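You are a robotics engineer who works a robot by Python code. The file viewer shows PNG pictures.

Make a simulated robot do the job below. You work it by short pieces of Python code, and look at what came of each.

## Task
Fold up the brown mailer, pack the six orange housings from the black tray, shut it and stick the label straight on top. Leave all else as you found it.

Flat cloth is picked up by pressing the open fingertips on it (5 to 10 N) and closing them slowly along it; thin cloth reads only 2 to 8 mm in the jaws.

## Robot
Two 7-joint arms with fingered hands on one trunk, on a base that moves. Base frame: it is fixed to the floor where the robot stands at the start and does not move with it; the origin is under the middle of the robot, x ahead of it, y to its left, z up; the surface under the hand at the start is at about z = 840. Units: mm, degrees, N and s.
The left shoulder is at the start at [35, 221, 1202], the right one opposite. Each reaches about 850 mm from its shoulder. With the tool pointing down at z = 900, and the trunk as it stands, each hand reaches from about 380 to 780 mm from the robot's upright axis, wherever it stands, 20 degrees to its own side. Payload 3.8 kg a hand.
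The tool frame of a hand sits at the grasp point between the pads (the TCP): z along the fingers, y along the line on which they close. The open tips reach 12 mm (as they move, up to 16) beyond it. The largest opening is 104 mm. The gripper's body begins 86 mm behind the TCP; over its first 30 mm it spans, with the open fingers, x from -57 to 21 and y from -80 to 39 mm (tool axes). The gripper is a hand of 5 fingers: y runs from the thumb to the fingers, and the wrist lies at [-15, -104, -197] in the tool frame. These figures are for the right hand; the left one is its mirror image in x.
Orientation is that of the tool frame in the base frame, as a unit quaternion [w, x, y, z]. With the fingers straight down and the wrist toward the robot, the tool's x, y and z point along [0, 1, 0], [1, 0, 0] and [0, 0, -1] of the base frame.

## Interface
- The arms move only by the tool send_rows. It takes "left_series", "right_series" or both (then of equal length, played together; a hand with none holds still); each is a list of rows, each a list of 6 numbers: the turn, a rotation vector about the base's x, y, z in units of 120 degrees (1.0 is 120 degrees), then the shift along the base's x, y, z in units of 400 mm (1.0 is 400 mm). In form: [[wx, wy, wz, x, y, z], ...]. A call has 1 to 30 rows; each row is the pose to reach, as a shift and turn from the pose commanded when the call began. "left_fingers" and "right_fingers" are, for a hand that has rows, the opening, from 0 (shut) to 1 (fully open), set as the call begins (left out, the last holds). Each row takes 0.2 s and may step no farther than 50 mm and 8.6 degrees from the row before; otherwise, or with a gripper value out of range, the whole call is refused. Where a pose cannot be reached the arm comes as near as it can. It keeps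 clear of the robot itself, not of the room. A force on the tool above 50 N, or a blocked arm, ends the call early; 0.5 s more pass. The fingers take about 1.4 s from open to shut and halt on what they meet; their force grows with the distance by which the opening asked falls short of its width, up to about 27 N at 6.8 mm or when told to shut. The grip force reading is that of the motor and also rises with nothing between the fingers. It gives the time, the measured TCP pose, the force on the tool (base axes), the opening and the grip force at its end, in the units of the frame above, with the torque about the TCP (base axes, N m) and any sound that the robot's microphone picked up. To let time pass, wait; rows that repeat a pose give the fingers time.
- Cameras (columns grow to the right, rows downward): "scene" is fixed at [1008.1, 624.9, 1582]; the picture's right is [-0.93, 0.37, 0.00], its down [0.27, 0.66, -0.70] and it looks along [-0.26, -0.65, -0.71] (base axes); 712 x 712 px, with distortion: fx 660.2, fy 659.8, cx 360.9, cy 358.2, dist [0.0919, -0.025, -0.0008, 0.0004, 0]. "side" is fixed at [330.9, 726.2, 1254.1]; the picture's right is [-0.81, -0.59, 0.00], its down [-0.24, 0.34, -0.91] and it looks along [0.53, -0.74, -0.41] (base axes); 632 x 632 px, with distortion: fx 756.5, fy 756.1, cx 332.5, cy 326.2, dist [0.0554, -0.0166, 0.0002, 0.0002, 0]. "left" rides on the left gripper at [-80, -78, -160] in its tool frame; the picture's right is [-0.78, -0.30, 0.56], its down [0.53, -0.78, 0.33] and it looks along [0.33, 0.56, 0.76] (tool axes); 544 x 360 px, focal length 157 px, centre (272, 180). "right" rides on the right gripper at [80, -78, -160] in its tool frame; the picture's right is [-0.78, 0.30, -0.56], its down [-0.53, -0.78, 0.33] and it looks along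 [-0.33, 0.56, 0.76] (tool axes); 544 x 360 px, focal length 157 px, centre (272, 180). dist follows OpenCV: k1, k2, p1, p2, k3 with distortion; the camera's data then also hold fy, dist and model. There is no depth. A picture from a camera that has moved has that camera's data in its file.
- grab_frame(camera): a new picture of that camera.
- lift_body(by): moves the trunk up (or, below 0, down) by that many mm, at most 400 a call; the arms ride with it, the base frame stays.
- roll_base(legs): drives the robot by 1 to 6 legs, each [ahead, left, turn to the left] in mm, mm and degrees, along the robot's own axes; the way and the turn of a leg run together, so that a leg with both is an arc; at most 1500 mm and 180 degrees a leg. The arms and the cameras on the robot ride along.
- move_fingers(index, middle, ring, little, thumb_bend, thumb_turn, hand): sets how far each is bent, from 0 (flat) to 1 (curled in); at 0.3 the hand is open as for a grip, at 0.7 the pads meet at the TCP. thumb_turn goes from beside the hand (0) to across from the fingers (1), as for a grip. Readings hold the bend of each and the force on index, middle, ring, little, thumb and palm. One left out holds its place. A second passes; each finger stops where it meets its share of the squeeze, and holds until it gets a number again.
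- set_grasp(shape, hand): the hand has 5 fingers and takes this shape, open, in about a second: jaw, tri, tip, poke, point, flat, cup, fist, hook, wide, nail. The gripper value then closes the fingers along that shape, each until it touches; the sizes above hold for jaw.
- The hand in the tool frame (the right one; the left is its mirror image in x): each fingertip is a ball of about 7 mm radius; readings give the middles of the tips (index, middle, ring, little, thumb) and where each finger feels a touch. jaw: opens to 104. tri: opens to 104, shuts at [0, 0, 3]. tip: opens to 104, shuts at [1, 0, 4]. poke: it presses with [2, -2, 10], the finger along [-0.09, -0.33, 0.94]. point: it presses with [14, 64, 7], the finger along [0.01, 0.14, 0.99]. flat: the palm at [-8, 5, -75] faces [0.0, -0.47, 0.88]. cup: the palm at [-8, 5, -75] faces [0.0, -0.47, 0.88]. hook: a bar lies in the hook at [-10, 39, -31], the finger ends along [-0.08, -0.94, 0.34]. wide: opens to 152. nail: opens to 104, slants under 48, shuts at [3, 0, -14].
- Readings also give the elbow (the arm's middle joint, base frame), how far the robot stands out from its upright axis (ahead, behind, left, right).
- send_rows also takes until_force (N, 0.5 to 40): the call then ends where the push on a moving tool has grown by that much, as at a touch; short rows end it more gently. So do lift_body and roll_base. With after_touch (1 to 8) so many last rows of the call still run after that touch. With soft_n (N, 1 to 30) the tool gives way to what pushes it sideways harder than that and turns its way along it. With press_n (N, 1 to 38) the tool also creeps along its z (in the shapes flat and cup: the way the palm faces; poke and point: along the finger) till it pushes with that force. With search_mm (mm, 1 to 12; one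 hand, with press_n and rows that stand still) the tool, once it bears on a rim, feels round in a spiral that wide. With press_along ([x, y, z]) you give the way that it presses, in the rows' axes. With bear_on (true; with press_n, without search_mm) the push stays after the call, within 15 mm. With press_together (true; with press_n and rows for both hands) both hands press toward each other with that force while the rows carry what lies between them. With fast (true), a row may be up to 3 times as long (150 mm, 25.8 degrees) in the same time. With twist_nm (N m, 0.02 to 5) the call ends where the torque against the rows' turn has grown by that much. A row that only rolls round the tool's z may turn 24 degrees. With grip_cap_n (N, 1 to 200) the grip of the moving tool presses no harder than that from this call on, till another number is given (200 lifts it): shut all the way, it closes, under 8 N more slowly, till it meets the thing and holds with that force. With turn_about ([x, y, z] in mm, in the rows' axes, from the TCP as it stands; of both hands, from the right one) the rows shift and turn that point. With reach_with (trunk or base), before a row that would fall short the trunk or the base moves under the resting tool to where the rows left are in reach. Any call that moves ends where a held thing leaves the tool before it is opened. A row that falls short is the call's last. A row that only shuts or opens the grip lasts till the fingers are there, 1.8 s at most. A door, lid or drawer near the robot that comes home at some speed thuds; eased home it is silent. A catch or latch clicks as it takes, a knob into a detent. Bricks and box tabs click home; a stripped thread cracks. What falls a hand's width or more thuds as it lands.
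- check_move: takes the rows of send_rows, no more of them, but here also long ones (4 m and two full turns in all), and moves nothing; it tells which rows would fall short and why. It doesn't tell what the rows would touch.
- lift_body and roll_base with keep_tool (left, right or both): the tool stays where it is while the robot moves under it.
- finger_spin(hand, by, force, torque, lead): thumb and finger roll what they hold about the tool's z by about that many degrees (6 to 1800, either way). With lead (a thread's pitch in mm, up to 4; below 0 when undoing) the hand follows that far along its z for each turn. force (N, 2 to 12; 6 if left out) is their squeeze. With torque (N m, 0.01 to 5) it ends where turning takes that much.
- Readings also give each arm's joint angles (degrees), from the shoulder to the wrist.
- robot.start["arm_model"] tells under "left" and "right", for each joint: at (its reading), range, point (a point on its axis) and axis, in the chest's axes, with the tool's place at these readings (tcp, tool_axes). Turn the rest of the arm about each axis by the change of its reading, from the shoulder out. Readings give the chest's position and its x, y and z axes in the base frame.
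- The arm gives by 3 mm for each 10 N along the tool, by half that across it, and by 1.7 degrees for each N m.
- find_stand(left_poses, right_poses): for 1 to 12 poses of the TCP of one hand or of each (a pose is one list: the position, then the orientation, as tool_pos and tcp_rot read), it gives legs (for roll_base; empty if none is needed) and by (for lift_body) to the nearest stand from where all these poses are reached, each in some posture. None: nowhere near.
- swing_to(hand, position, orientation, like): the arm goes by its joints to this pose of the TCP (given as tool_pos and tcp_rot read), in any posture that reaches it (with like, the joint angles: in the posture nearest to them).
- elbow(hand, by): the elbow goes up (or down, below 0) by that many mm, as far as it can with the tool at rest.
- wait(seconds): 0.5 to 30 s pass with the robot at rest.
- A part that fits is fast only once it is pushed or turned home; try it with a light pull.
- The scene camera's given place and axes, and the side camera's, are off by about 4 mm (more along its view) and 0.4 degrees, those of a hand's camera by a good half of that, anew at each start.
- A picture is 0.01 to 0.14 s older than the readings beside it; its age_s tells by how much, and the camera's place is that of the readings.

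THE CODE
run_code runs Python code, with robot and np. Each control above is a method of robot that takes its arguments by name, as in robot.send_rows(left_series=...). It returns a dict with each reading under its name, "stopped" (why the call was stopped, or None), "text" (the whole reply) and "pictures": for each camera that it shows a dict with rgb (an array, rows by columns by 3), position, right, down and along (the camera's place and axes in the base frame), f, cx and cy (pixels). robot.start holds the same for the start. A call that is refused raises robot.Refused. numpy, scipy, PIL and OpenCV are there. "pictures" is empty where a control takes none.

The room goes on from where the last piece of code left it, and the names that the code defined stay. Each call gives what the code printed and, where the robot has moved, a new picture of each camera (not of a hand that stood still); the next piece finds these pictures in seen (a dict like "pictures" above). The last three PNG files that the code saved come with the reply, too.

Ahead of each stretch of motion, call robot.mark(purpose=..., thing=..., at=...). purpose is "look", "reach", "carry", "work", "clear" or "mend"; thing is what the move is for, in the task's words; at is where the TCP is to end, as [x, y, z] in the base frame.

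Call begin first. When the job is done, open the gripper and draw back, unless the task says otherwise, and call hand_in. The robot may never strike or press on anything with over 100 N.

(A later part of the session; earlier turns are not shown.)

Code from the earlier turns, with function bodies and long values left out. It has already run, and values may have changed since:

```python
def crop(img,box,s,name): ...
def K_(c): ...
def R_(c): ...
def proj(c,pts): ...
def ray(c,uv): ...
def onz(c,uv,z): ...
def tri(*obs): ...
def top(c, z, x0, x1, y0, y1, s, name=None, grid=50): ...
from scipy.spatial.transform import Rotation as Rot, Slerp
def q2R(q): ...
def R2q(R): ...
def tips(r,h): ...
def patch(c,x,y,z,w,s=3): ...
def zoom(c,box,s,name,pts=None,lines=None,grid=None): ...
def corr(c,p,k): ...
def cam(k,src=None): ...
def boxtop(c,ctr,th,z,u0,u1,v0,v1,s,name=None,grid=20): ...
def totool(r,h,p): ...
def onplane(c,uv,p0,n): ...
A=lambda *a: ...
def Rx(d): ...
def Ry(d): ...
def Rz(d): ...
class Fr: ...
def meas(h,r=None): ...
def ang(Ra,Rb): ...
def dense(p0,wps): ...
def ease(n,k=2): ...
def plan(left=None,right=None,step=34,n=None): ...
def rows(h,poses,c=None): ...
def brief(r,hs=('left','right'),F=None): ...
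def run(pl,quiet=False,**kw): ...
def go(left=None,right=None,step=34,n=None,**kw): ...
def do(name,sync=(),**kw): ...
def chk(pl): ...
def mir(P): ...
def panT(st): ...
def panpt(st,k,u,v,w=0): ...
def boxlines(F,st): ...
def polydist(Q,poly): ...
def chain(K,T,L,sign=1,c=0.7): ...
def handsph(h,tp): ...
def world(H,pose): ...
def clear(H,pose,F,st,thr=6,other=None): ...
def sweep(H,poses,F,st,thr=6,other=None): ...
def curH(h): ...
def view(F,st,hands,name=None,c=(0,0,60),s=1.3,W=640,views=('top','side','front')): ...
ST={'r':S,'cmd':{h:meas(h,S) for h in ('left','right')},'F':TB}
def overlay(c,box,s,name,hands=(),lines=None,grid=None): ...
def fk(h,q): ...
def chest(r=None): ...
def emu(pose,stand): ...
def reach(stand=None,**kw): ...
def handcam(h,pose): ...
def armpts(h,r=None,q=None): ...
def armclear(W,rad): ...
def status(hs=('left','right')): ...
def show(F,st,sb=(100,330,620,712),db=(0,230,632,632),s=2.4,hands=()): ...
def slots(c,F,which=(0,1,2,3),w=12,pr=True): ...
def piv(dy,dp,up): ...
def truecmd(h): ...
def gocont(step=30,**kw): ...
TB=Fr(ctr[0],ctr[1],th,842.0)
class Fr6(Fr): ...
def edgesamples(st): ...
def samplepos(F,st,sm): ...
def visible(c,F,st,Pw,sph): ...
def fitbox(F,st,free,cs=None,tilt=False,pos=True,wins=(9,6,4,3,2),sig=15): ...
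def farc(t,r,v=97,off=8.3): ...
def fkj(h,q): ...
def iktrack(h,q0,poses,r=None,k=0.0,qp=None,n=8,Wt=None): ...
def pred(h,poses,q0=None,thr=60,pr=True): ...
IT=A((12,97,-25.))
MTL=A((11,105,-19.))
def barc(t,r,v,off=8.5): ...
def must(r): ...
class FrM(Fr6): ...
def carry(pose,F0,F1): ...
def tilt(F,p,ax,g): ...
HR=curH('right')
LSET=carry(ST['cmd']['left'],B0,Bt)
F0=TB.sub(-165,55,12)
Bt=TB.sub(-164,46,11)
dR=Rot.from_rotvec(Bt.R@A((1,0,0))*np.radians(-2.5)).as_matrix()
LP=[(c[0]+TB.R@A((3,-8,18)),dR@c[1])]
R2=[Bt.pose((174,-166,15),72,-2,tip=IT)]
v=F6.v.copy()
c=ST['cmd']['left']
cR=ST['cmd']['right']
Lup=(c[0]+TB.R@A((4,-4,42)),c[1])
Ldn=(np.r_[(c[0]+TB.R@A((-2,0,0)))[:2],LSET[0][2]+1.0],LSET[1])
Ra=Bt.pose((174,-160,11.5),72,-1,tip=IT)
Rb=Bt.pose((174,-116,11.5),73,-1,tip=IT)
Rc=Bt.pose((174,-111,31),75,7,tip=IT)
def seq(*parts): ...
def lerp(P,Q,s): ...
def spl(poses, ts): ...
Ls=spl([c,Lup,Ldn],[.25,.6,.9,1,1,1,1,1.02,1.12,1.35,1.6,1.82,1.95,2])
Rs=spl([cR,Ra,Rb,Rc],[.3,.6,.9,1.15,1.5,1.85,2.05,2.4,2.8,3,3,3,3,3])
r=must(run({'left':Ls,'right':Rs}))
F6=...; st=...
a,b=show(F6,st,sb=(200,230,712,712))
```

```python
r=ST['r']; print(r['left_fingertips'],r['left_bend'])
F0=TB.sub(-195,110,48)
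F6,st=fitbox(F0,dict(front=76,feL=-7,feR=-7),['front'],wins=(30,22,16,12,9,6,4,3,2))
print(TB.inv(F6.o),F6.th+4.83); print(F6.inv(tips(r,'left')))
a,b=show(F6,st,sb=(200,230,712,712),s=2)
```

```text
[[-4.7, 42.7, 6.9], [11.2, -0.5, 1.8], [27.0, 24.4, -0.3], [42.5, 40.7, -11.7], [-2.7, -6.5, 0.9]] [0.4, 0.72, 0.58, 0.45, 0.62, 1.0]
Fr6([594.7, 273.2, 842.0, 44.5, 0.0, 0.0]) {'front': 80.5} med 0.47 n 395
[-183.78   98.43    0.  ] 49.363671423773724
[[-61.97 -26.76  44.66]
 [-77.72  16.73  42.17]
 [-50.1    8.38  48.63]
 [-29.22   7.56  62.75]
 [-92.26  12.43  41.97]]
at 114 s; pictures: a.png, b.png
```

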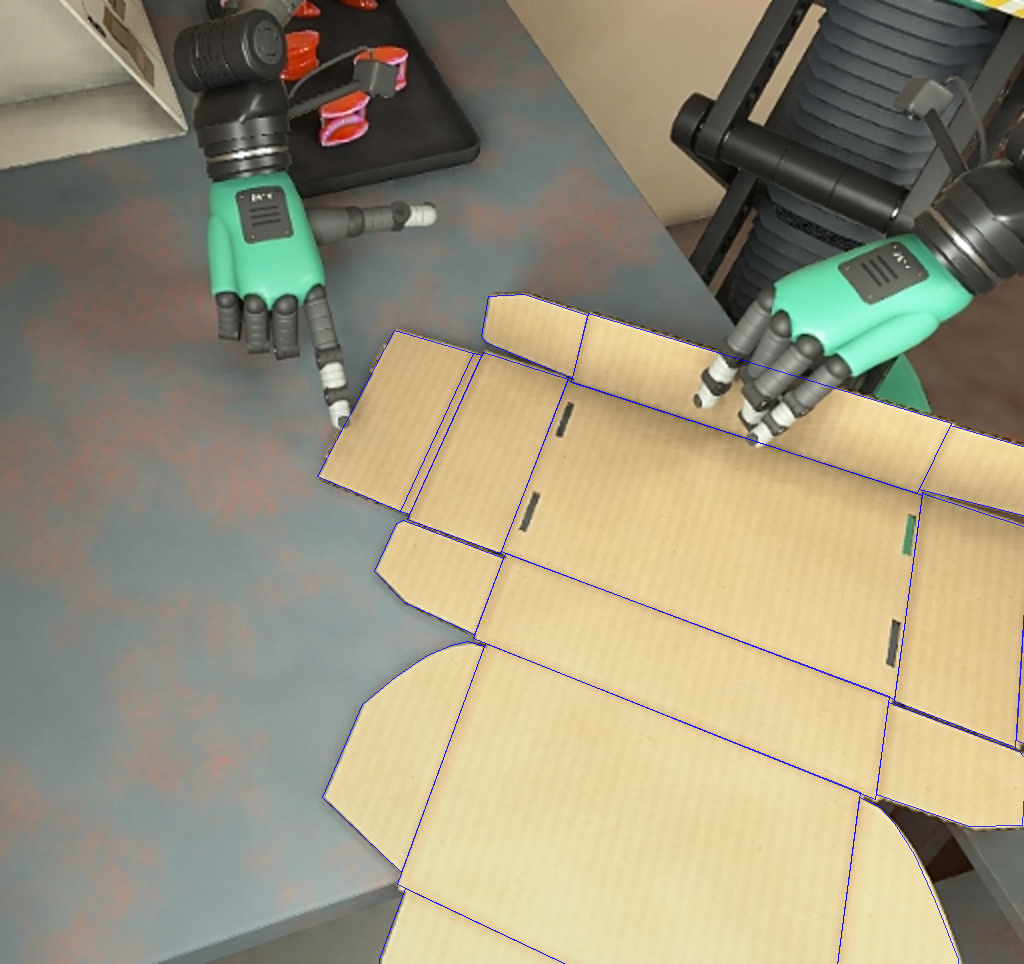

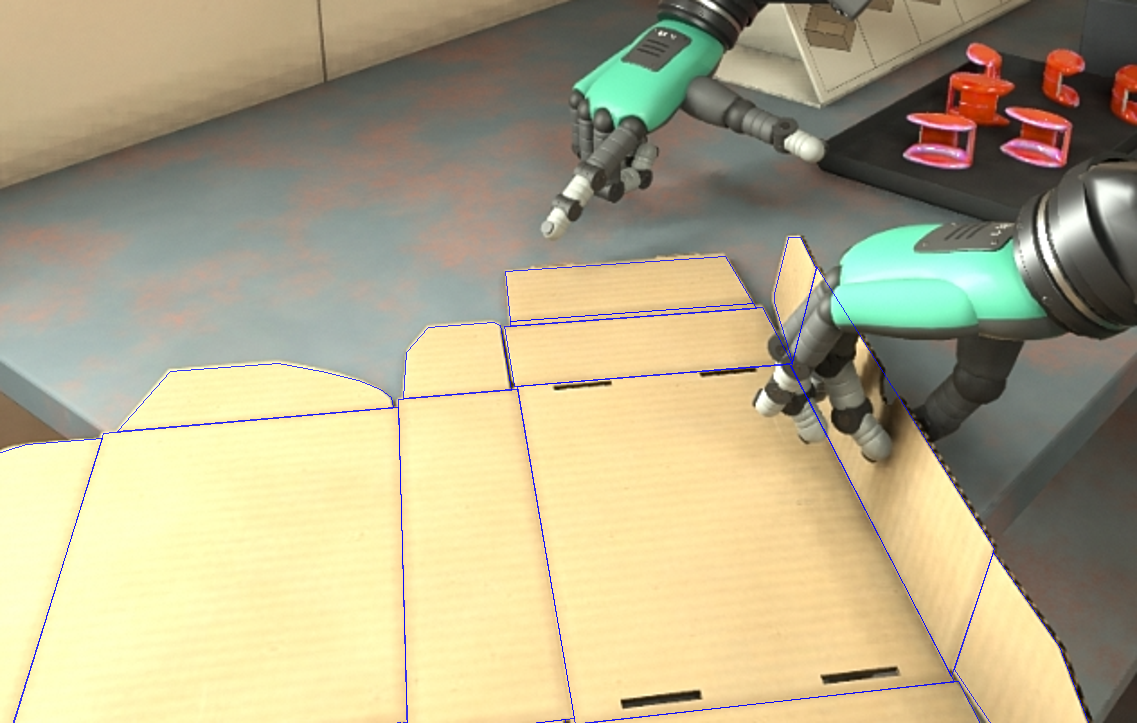

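```python
B=F6.flat(); ST['F']=B
c=ST['cmd']['left']; cR=ST['cmd']['right']
Lg=B.pose((-85.5,-55,39),0,11)
Bt=TB.sub(-165,42,7)
Rw=Bt.pose((176,-176,30),73,0,tip=IT)
pred('left',[Lg]); pred('right',[Rw])
Ls=spl([c,Lg],[0,.03,.12,.26,.42,.58,.74,.88,.97,1]); Rs=spl([cR,Rw],[.05,.15,.3,.45,.6,.75,.87,.95,1,1])
print(np.round(B.inv(c[0])))
robot.mark(purpose='mend',thing='front wall of the mailer, gripped anew',at=list(map(float,Lg[0])))
r=must(run({'left':Ls,'right':Rs},left_fingers=0.4,grip_cap_n=200))
r=must(run({'left':[ST['cmd']['left']]},left_fingers=0))
print(r['left_fingertips'],r['left_bend'],r['left_finger forces'],r['left_finger_force'])
F6,st=fitbox(B,dict(front=78,feL=-7,feR=-7),['front'],wins=(16,12,9,6,4,3,2))
print(TB.inv(F6.o),F6.th+4.83); print(F6.inv(tips(r,'left')))
```

```text
left q_end [29, 14, -48, 109, -15, -93, 61] margin [95, 37, 99, 35, 149, 22, 111] {}
  right q_end [45, 46, -41, 79, 76, -60, -33] margin [111, 69, 106, 65, 88, 55, 139] {'card': 13}
[-84.   8.  44.]
t 116.6 stopped: None
  left tcp [-85.52 -54.54  39.5 ] err [-0.02  0.46  0.5 ] 0.4deg F [0.14 0.28 0.3 ] gap 49.0 ff [0.1, 0.0, 0.0, 0.0, 0.1, 0.1] elb [-334.  250.  106.]
  right tcp [ -96.68 -360.04    6.4 ] err [-0.16 -0.65  1.4 ] 0.5deg F [-0.35 -0.07  0.1 ] gap 155.7 ff [0.0, 0.0, 0.0, 0.0, 0.0, 0.0] elb [-506. -417.  208.]
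   left joints allow a turn about the tool's z of : [250.0, -50.0]
   right joints allow a turn about the tool's z of : [180.0, -60.0]
   stops so far : 2
t 118.7 stopped: None
  left tcp [-85.38 -54.68  39.3 ] err [0.12 0.32 0.3 ] 0.3deg F [0.7  0.43 0.7 ] gap 1.3 ff [0.1, 0.7, 0.1, 0.1, 0.3, 0.0] elb [-334.  250.  106.]
   left_mean force : [-0.07, -0.15, 0.15]
   left_touch : [None, [11.1, -1.1, 5.7], None, None, [-0.5, -5.2, 0.9]]
   right_mean force : [0.05, -0.14, 0.2]
   left joints allow a turn about the tool's z of : [250.0, -50.0]
   stops so far : 2
[[-5.6, 6.2, 4.7], [11.0, 4.0, 4.9], [27.3, 4.1, 0.3], [42.7, 6.2, -12.7], [0.2, -13.1, 2.4]] [0.68, 0.7, 0.71, 0.71, 0.66, 1.0] [0.1, 0.7, 0.1, 0.1, 0.3, 0.0] 18.1
Fr6([596.7, 273.9, 842.0, 45.0, 0.0, 0.0]) {'front': 70.8} med 0.03 n 409
[-181.83   99.38    0.  ] 49.820707527332715
[[ -80.87  -58.76   35.83]
 [ -82.89  -42.15   35.23]
 [ -83.55  -25.85   39.76]
 [ -83.81  -10.44   52.92]
 [-100.22  -52.85   34.51]]
at 119 s; pictures: scene, right, left, side
```

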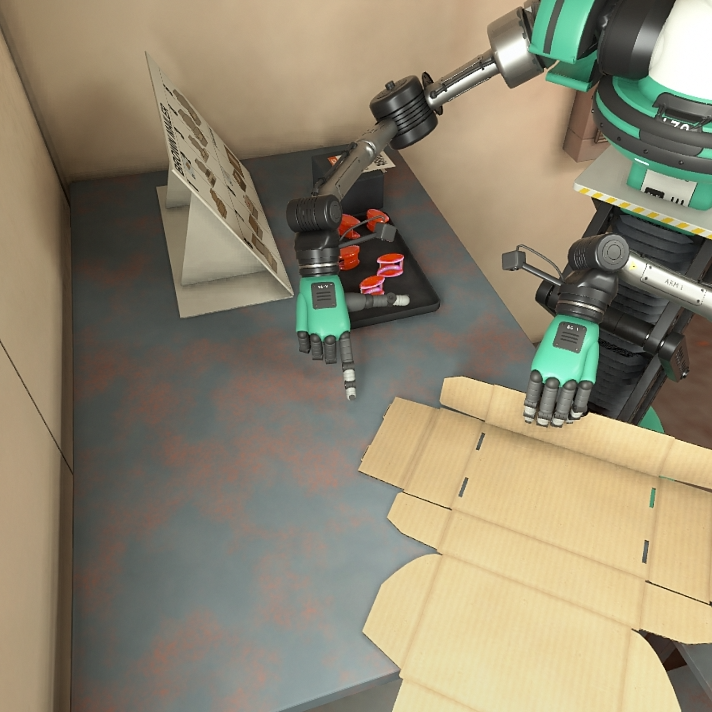

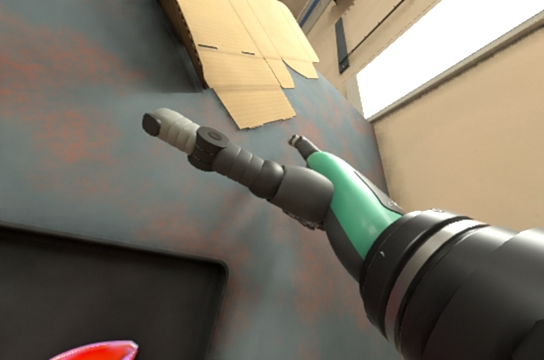

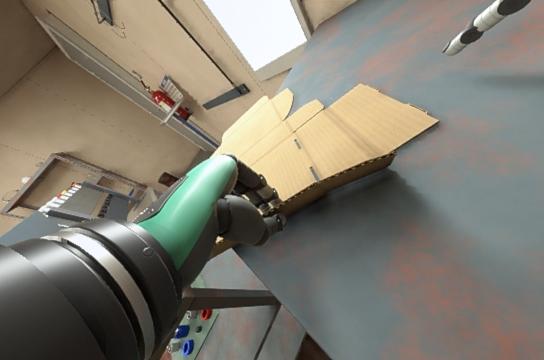

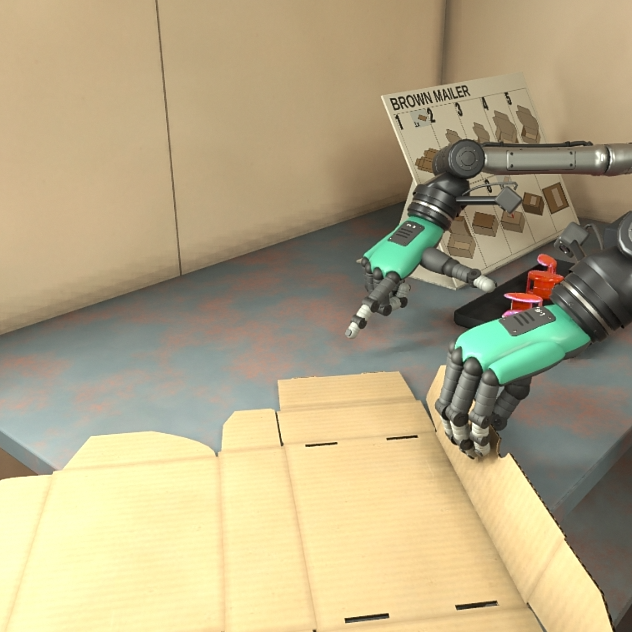

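```python
r=do('wait',seconds=0.5)
print(r['clock'],r['left_fingertips'],r['left_bend'],r['left_finger forces'],r['left_finger_force'],r.get('left_touch'))
```

```text
119.2 [[-6.1, 4.9, 3.3], [11.4, 3.2, 4.0], [27.5, 0.3, 0.5], [42.4, 1.3, -12.5], [-1.5, -8.2, 2.5]] [0.71, 0.71, 0.72, 0.72, 0.68, 1.0] [12.9, 7.2, 3.1, 0.1, 22.9, 0.0] 27.5 [[-6.2, 1.1, 3.2], [11.5, -2.4, 3.8], [26.1, -5.4, -0.4], None, [0.8, -2.8, 1.1]]
at 119 s; pictures: scene, side
```

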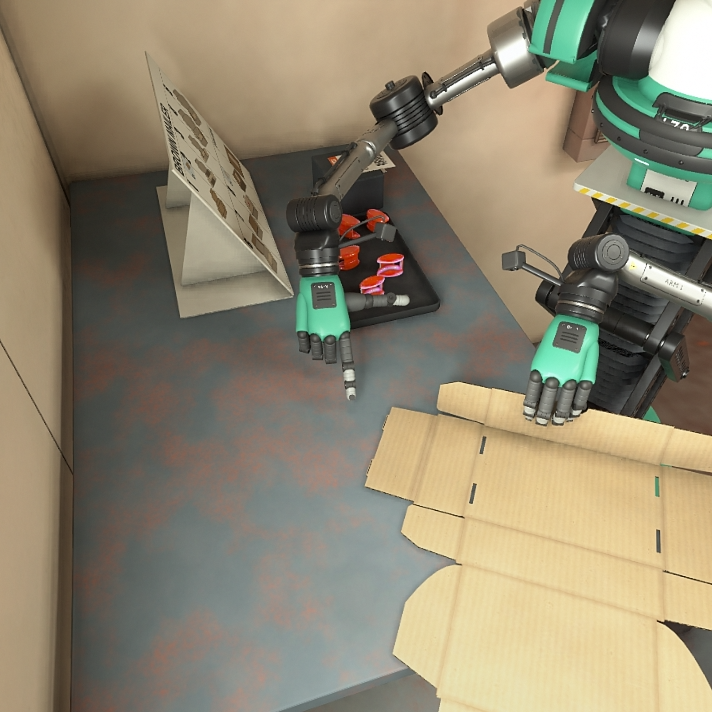

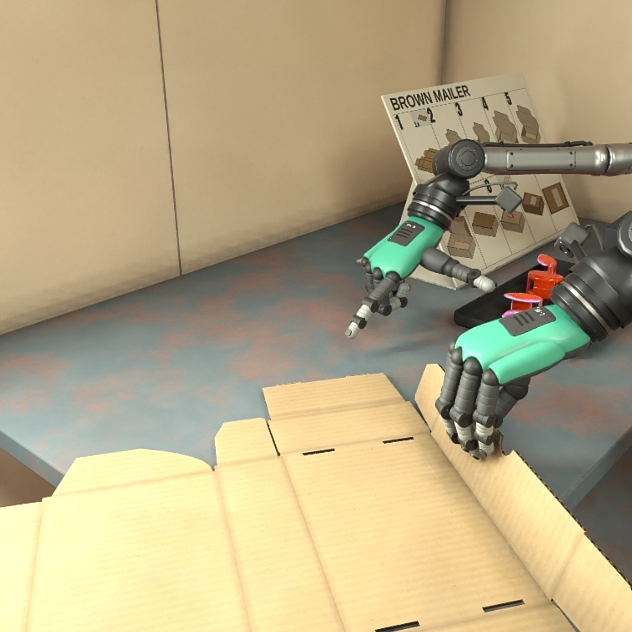

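```python
F6,st=fitbox(TB.sub(-192,107,56),dict(front=75,feL=-7,feR=-7),['front'],wins=(22,16,12,9,6,4,3,2))
B=F6.flat(); print(TB.inv(F6.o),F6.th+4.83)
c=truecmd('left'); cR=ST['cmd']['right']
LSET=carry(c,B,Bt)
def hingepose(F,h,rho,v0=-55):
    dR=Rot.from_rotvec(F.R@A((1,0,0))*np.radians(-rho)).as_matrix(); p=F.p(-76.5,v0,0); return FrM(p+A((0,0,h))+dR@(F.o-p),dR@F.R)
Lt=carry(c,B,hingepose(Bt,38,7.5))
Lm=lerp(c,LSET,0.7); Lm=(Lm[0]+A((0,0,9)),Lm[1])
Ra=Bt.pose((175,-168,12),76,-1,tip=IT)
pred('left',[Lm,Lt]); pred('right',[Ra])
Ls=spl([c,Lm,Lt],[.05,.17,.32,.47,.62,.77,.92,1.15,1.42,1.66,1.85,1.96,2]); Rs=spl([cR,Ra],[0,0,0,0,0,0,0,0,.1,.35,.65,.9,1])
robot.mark(purpose='mend',thing='mailer, turned back and tilted',at=list(map(float,Lt[0])))
r=must(run({'left':Ls,'right':Rs}))
Fg=hingepose(Bt,38,7.5); e=Rot.from_matrix(Fg.R).as_euler('ZYX',degrees=True)
F6,st=fitbox(Fr6([*(Fg.o-A((0,0,3))),e[0],2,e[2]]),dict(st,back=1),['front','back'],tilt=True,wins=(22,16,12,9,6,4,3,2))
print(TB.inv(F6.o),F6.th+4.83,r['left_finger forces'])
print([ (k,np.round(Bt.inv(F6.p(*panpt(st,*q))))) for k,q in dict(flap=('flR',172,-144),ear=('beR',110,-187),pin=('base',-76,-55),inR=('inR',43,-211),tuckL=('tuck',343,90),tuckR=('tuck',343,-90)).items()])
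print(Bt.inv(tips(r,'right')))
a,b=show(F6,st,sb=(200,230,712,712),s=2)
```

```text
Fr6([578.0, 275.4, 842.0, 54.9, 0.0, 0.0]) {'front': 75.7} med 0.45 n 385
[-200.58   99.29    0.  ] 59.73623879834234
  left q_end [28, 44, -37, 124, 43, -59, 20] margin [92, 57, 104, 20, 121, 44, 136] {'board2': 36, 'board3': 46}
  right q_end [48, 43, -43, 74, 77, -60, -38] margin [114, 66, 104, 70, 87, 55, 134] {'card': 20}
t 122.3 stopped: None
  left tcp [-126.18  -28.85   76.  ] err [ 0.88 -0.46 -0.55] 0.5deg F [-0.5   0.21 -0.2 ] gap 0.0 ff [14.5, 9.9, 0.6, 0.1, 24.6, 0.1] elb [-324.  396.  161.]
  right tcp [ -88.7  -358.63  -11.1 ] err [ 0.28 -1.63  0.2 ] 0.3deg F [-0.15  1.13  0.4 ] gap 155.7 ff [0.1, 0.1, 0.0, 0.1, 0.1, 0.0] elb [-492. -405.  205.]
   left_touch : [[-6.3, 3.2, 3.3], [7.0, -2.0, 3.6], [25.0, -9.2, -1.8], None, [-1.2, -3.1, 2.2]]
   left joints allow a turn about the tool's z of : [200.0, -80.0]
   right joints allow a turn about the tool's z of : [170.0, -50.0]
   stops so far : 2
Fr6([621.0, 236.3, 868.9, 2.4, 4.4, -7.8]) {'front': 68.0, 'back': 0.2} med 0.57 n 188
[-154.43   63.94   26.94] 7.276860838611405 [14.5, 9.9, 0.6, 0.1, 24.6, 0.1]
[('flap', array([ 187., -121.,   34.])), ('ear', array([ 126., -164.,   45.])), ('pin', array([-62., -34.,  41.])), ('inR', array([  59., -188.,   53.])), ('tuckL', array([354., 112., -10.])), ('tuckR', array([357., -67.,  14.]))]
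[[ 175.94 -169.76   11.97]
 [ 171.7  -279.69   38.44]
 [ 184.67 -285.59   41.98]
 [ 193.89 -285.44   48.81]
 [  52.53 -269.89   71.88]]
at 122 s; pictures: scene, right, left, side, a.png, b.png
```

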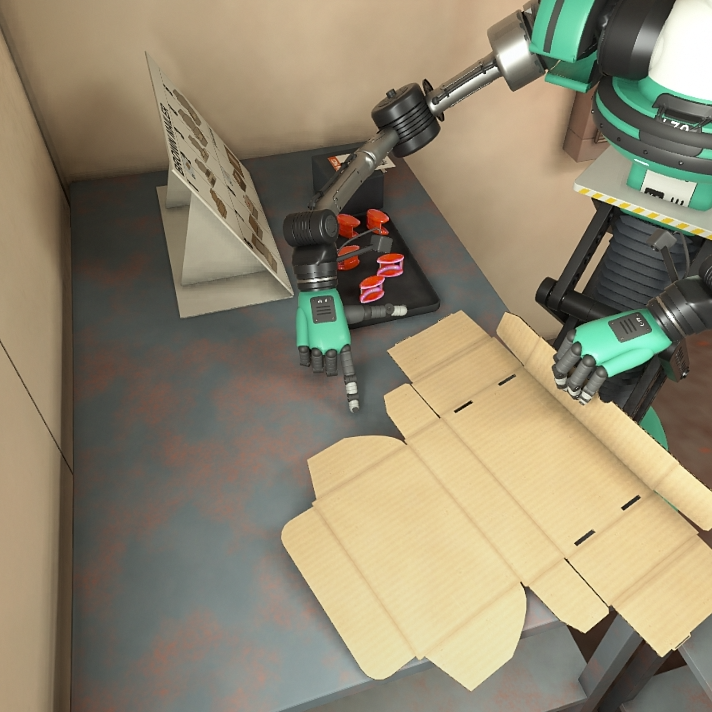

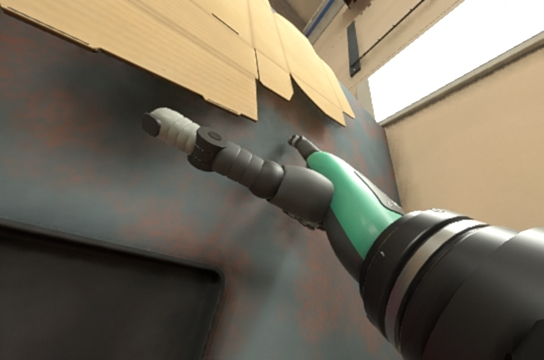

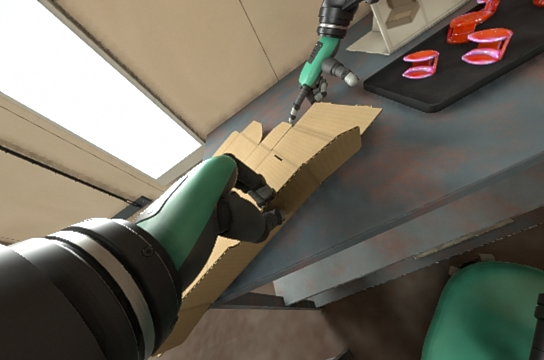

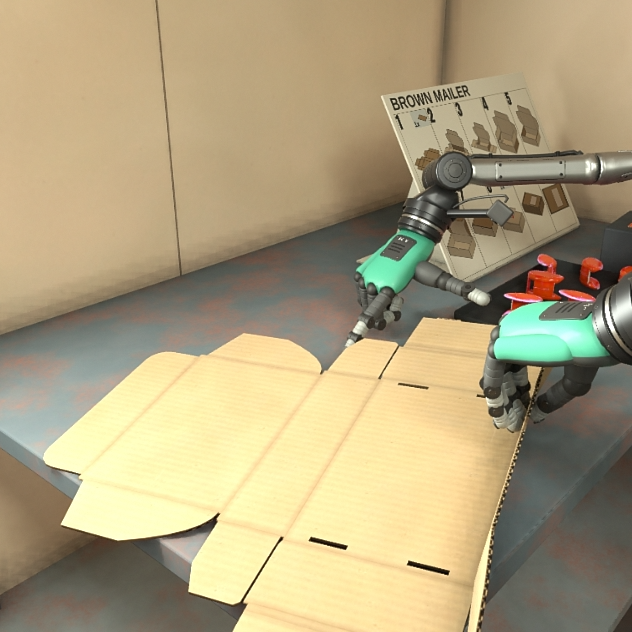

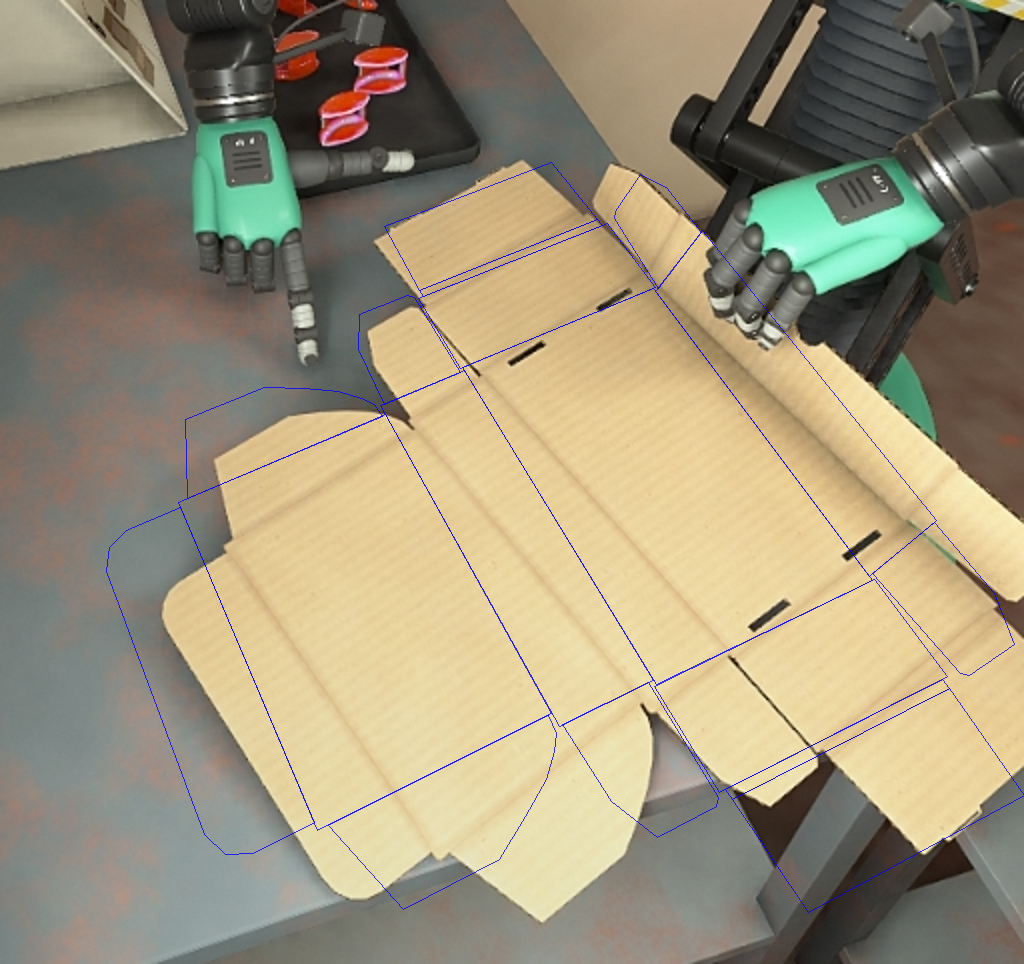

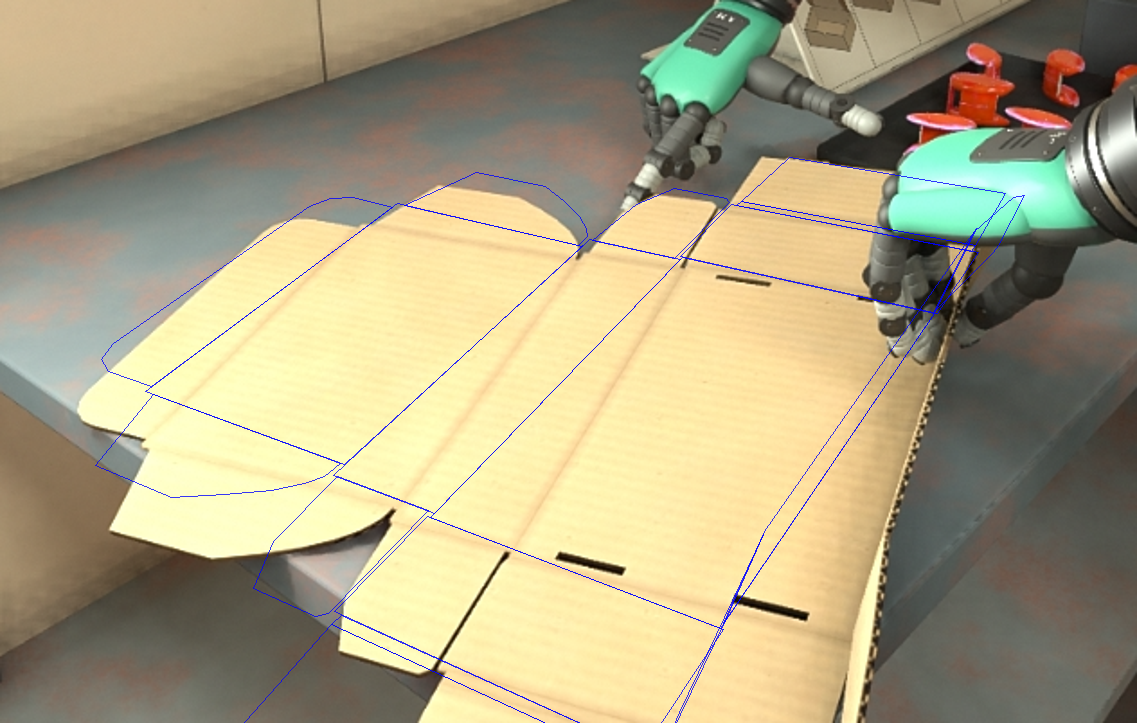

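```python
a,b=cam('scene'),cam('side')
F0=TB.sub(-175,57,19)
F6,st=fitbox(Fr6([F0.o[0],F0.o[1],842+26,F0.th,3,-6]),dict(st,front=74,back=1),['front','back'],cs=[a,b],tilt=True,wins=(22,16,12,9,6,4,3,2))
print(TB.inv(F6.o),F6.th+4.83,ST['r']['left_fingertips'])
B=F6.flat()
print([ (k,np.round(B.inv(F6.p(*panpt(st,*q))))) for k,q in dict(flap=('flR',172,-144),ear=('beR',110,-187),pin=('base',-76,-55),inR=('inR',43,-211),tuckL=('tuck',343,90),tuckR=('tuck',343,-90)).items()])
print(B.inv(tips(ST['r'],'right')))
a,b=show(F6,st,sb=(200,230,712,712),s=2)
```

```text
Fr6([593.2, 228.2, 869.5, 12.9, 2.9, -7.2]) {'front': 79.2, 'back': 0.6} med 0.01 n 509
[-181.54   53.54   27.53] 17.71249935891554 [[-4.9, 6.0, 3.4], [8.6, 2.0, 4.1], [26.7, -4.3, -2.4], [42.4, 1.3, -12.5], [-2.8, -7.2, 1.7]]
[('flap', array([ 173., -143.,   39.])), ('ear', array([ 111., -185.,   47.])), ('pin', array([-76., -54.,  39.])), ('inR', array([  44., -209.,   53.])), ('tuckL', array([342.,  90.,   3.])), ('tuckR', array([343., -89.,  25.]))]
[[ 153.55 -215.54   11.97]
 [ 128.94 -322.77   38.44]
 [ 140.59 -330.98   41.98]
 [ 149.67 -332.55   48.81]
 [  13.67 -290.98   71.88]]
at 122 s; pictures: a.png, b.png
```

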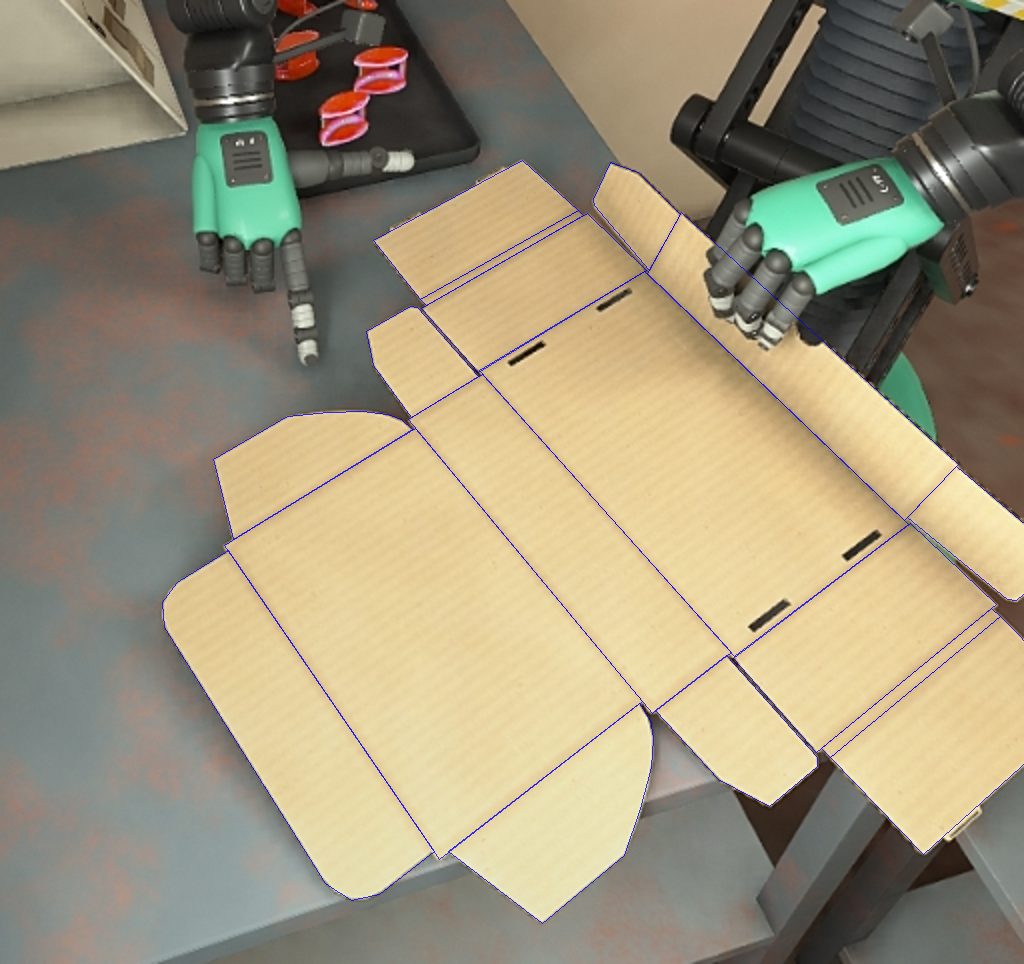

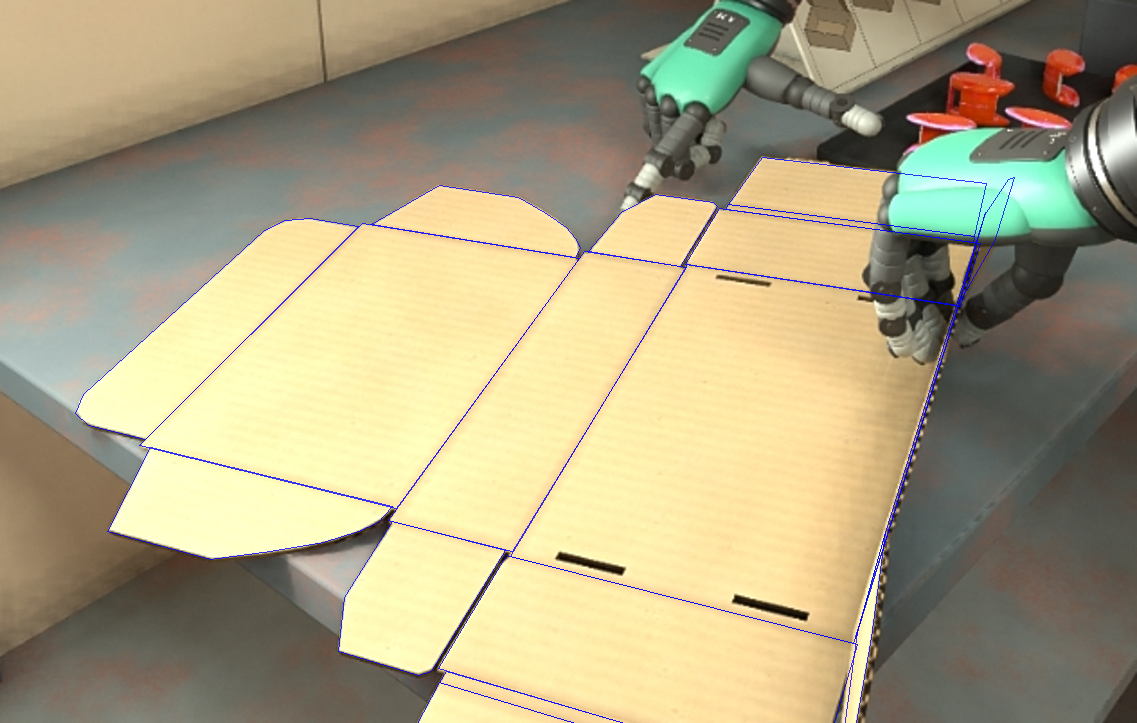

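```python
ST['F']=B
c=ST['cmd']['left']; cR=ST['cmd']['right']
P=F6.p(-76.5,-55,0); d=F6.R[:,1]; dh=A((d[0],d[1],0))/np.hypot(d[0],d[1]); ax=np.cross(d,dh); dR=Rot.from_rotvec(ax/np.linalg.norm(ax)*np.arcsin(np.linalg.norm(ax))).as_matrix()
Ldn=(A((P[0],P[1],843.5))+dR@(c[0]-P),dR@c[1]); print(B.inv(Ldn[0]),B.inv(c[0]))
Ra=B.pose((175,-166,12),72,-1,tip=IT); Rb=B.pose((176,-124,12),74,-1,tip=IT); Rc=B.pose((174,-116,27),75,6,tip=IT); Rd=B.pose((170,-108,47),77,20,tip=IT)
print(sweep(HR,[cR,Ra,Rb],F6,st,thr=6))
qr=pred('right',[Ra,Rb,Rc,Rd]); ql=pred('left',[Ldn])
SW=[B.pose(barc(t,100,-116),y,p,tip=IT) for t,y,p in ((45,80,16),(60,83,12),(75,86,8),(90,88,5),(105,88,3),(120,86,3),(135,84,3),(147,82,3))]
pred('right',SW,qr); reach(right=[Ra,Rb,Rc,Rd]+SW)
HOLD=B.pose((24,40,7),6,3,tip=MTL); pred('left',[HOLD],ql)
Ls=spl([c,Ldn],[0,0,0,0,0,0,.05,.2,.42,.65,.85,.97,1]); Rs=spl([cR,Ra,Rb,Rc,Rd],[.15,.5,.9,1.3,1.7,2.0,2.4,2.9,3.25,3.55,3.8,3.95,4])
robot.mark(purpose='reach',thing='lid of the mailer, from below',at=list(map(float,Rd[0])))
r=must(run({'left':Ls,'right':Rs}))
F6,st=fitbox(Fr6([B.o[0],B.o[1],842+18,B.th,-13,0]),dict(st,back=0,front=88),['front','back'],tilt=True,wins=(22,16,12,9,6,4,3,2))
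print(TB.inv(F6.o),F6.th+4.83,F6.inv(tips(r,'right')[0]),r['right_finger forces'])
a,b=show(F6,st,sb=(200,230,712,712),s=2)
```

```text
[-81.7  -52.26  40.4 ] [-81.73 -47.4   76.55]
near: {'indexD-table': (5.0, 0), 'indexM-flR': (0.0, 2), 'indexD-flR': (4.2, 2)}
{('indexD', 'table'): (5.0, 0), ('indexM', 'flR'): (0.0, 2), ('indexD', 'flR'): (4.2, 2)}
  right q_end [53, 22, -35, 47, 93, -58, -73] margin [109, 45, 100, 45, 71, 51, 99] {'parts': 56, 'card': 42}
  left q_end [28, 42, -43, 123, 33, -61, 20] margin [94, 65, 104, 21, 131, 54, 152] {'board2': 44, 'board3': 57}
  right q_end [41, 46, -44, 103, 76, -63, -31] margin [107, 50, 103, 41, 73, 42, 105] {'card': 50, 'disp': 47}
every row is in reach
right fingertips at the last pose, as now bent (base frame): [[617.0, 112.0, 905.0], [649.0, 6.0, 923.0], [663.0, 4.0, 927.0], [673.0, 6.0, 934.0], [533.0, -27.0, 955.0]]
  left q_end [22, 38, -40, 116, 15, -70, 41] margin [88, 61, 107, 28, 149, 45, 131] {}
t 126.1 stopped: None
  left tcp [-79.95 -51.92  41.7 ] err [1.75 0.34 1.3 ] 0.4deg F [-0.76  0.28  1.1 ] gap 0.0 ff [15.4, 6.6, 1.3, 0.1, 23.7, 0.0] elb [-467.  197.  155.]
  right tcp [ 163.6  -192.66   -8.6 ] err [ 0.49 -1.48  1.07] 0.3deg F [ 0.18 -1.48 -0.7 ] gap 155.7 ff [0.8, 0.0, 0.0, 0.0, 0.0, 0.0] elb [-167. -458.  191.]
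   left_touch : [[-6.3, 3.3, 4.7], [9.1, -1.8, 4.3], [24.4, -8.5, -2.3], None, [0.9, -1.5, 0.9]]
   right_touch : [[14.1, 85.6, -46.9], None, None, None, None]
   left joints allow a turn about the tool's z of : [200.0, -100.0]
   right joints allow a turn about the tool's z of : [160.0, -10.0]
   stops so far : 2
Fr6([589.8, 232.7, 864.0, 16.0, -15.7, -0.9]) {'front': 95.6, 'back': 0.5} med 0.03 n 506
[-185.27   57.7    21.98] 20.864329623567762 [ 165.94 -122.1   -21.78] [0.8, 0.0, 0.0, 0.0, 0.0, 0.0]
at 126 s; pictures: scene, right, left, side, a.png, b.png
```

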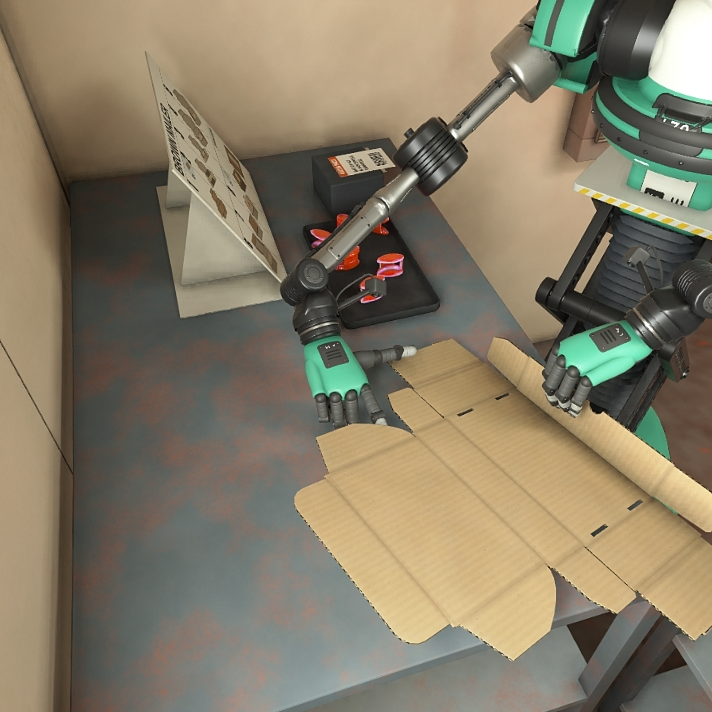

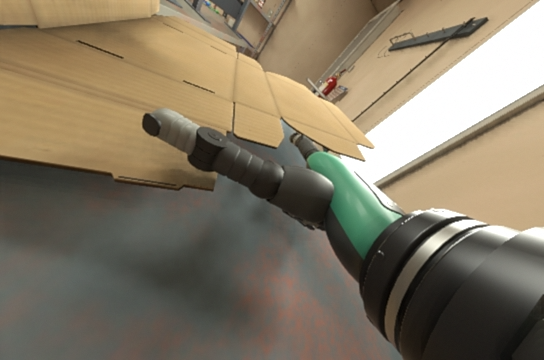

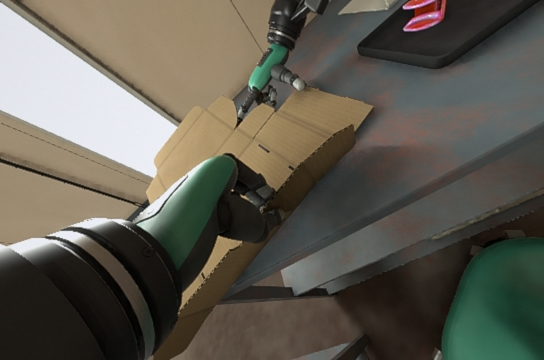

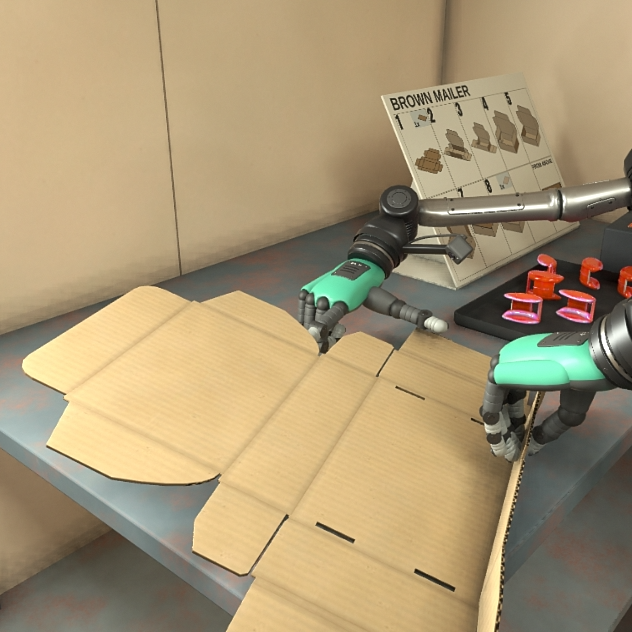

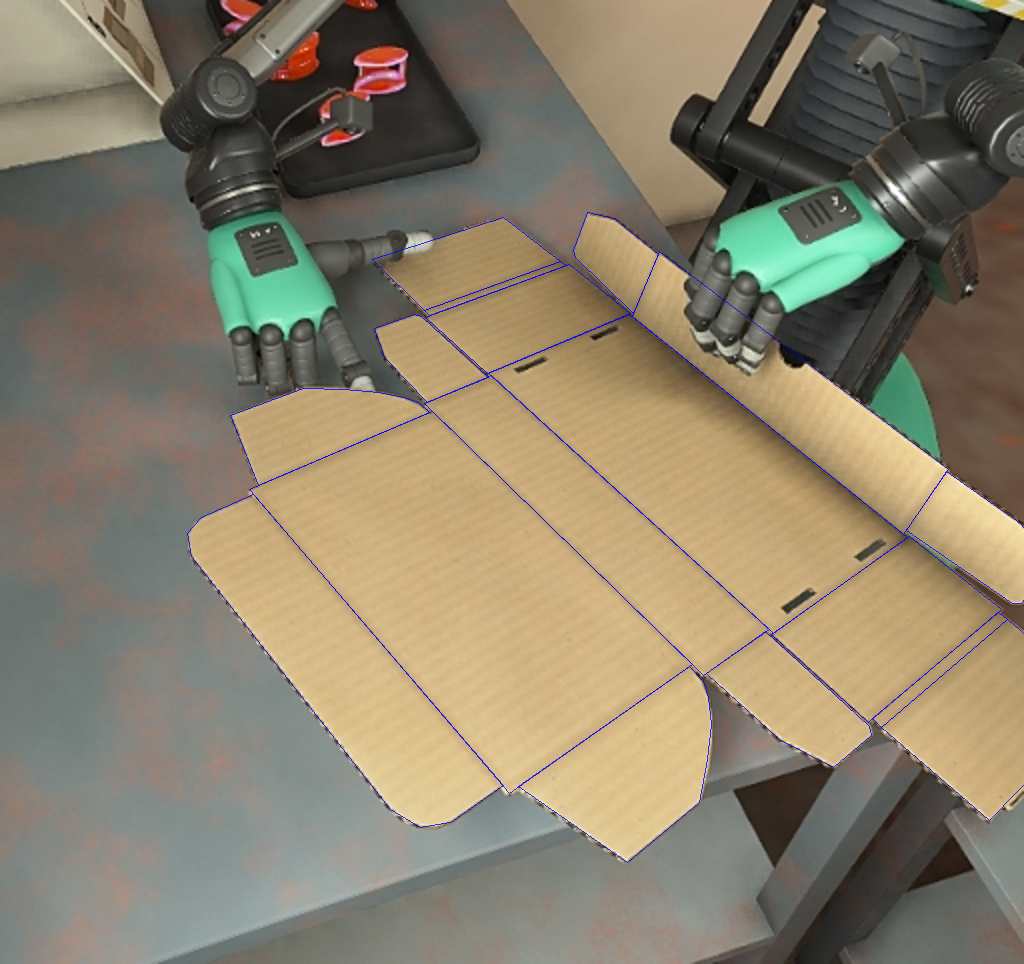

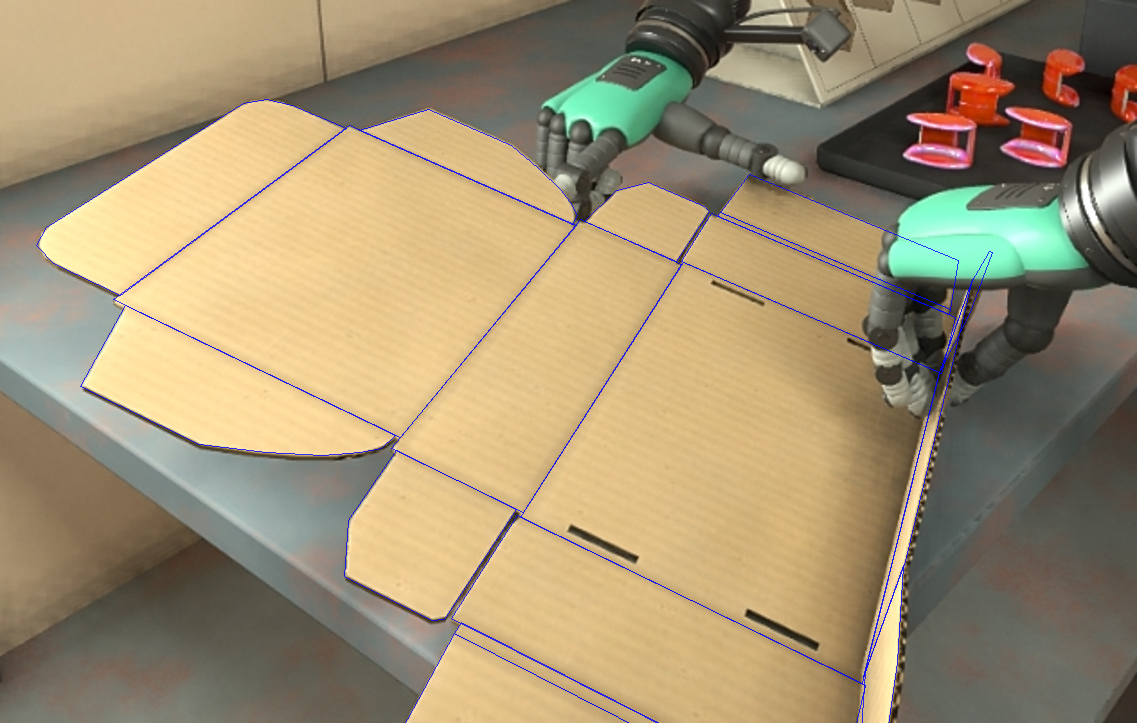

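```python
P=F6.p(-76.5,0,0); th=F6.th
B=Fr(P[0]+76.5*np.cos(np.radians(th)),P[1]+76.5*np.sin(np.radians(th)),th,842); ST['F']=B; print(TB.inv(B.o))
robot.mark(purpose='reach',thing='base of the mailer, to hold it down',at=list(map(float,B.pose((24,40,7),6,3,tip=MTL)[0])))
r=must(do('move_fingers',index=0,middle=0,ring=0,little=0,thumb_bend=0,hand='left'))
print(r['left_bend'],r['right_finger forces'],r.get('right_touch'))
F7,st7=fitbox(F6,dict(st,front=78),['front'],tilt=True,wins=(16,12,9,6,4,3,2))
print(F7.inv(tips(r,'right')[0]))
```

```text
[-182.61   58.71    0.  ]
[0.34, 0.32, 0.34, 0.46, 0.01, 1.0] [0.1, 0.0, 0.1, 0.0, 0.0, 0.1] None
Fr6([587.6, 244.1, 866.4, 19.6, -19.5, 2.1]) {'front': 95.6} med 0.44 n 249
[ 155.03 -147.04  -25.65]
at 127 s; pictures: scene, left, side
```

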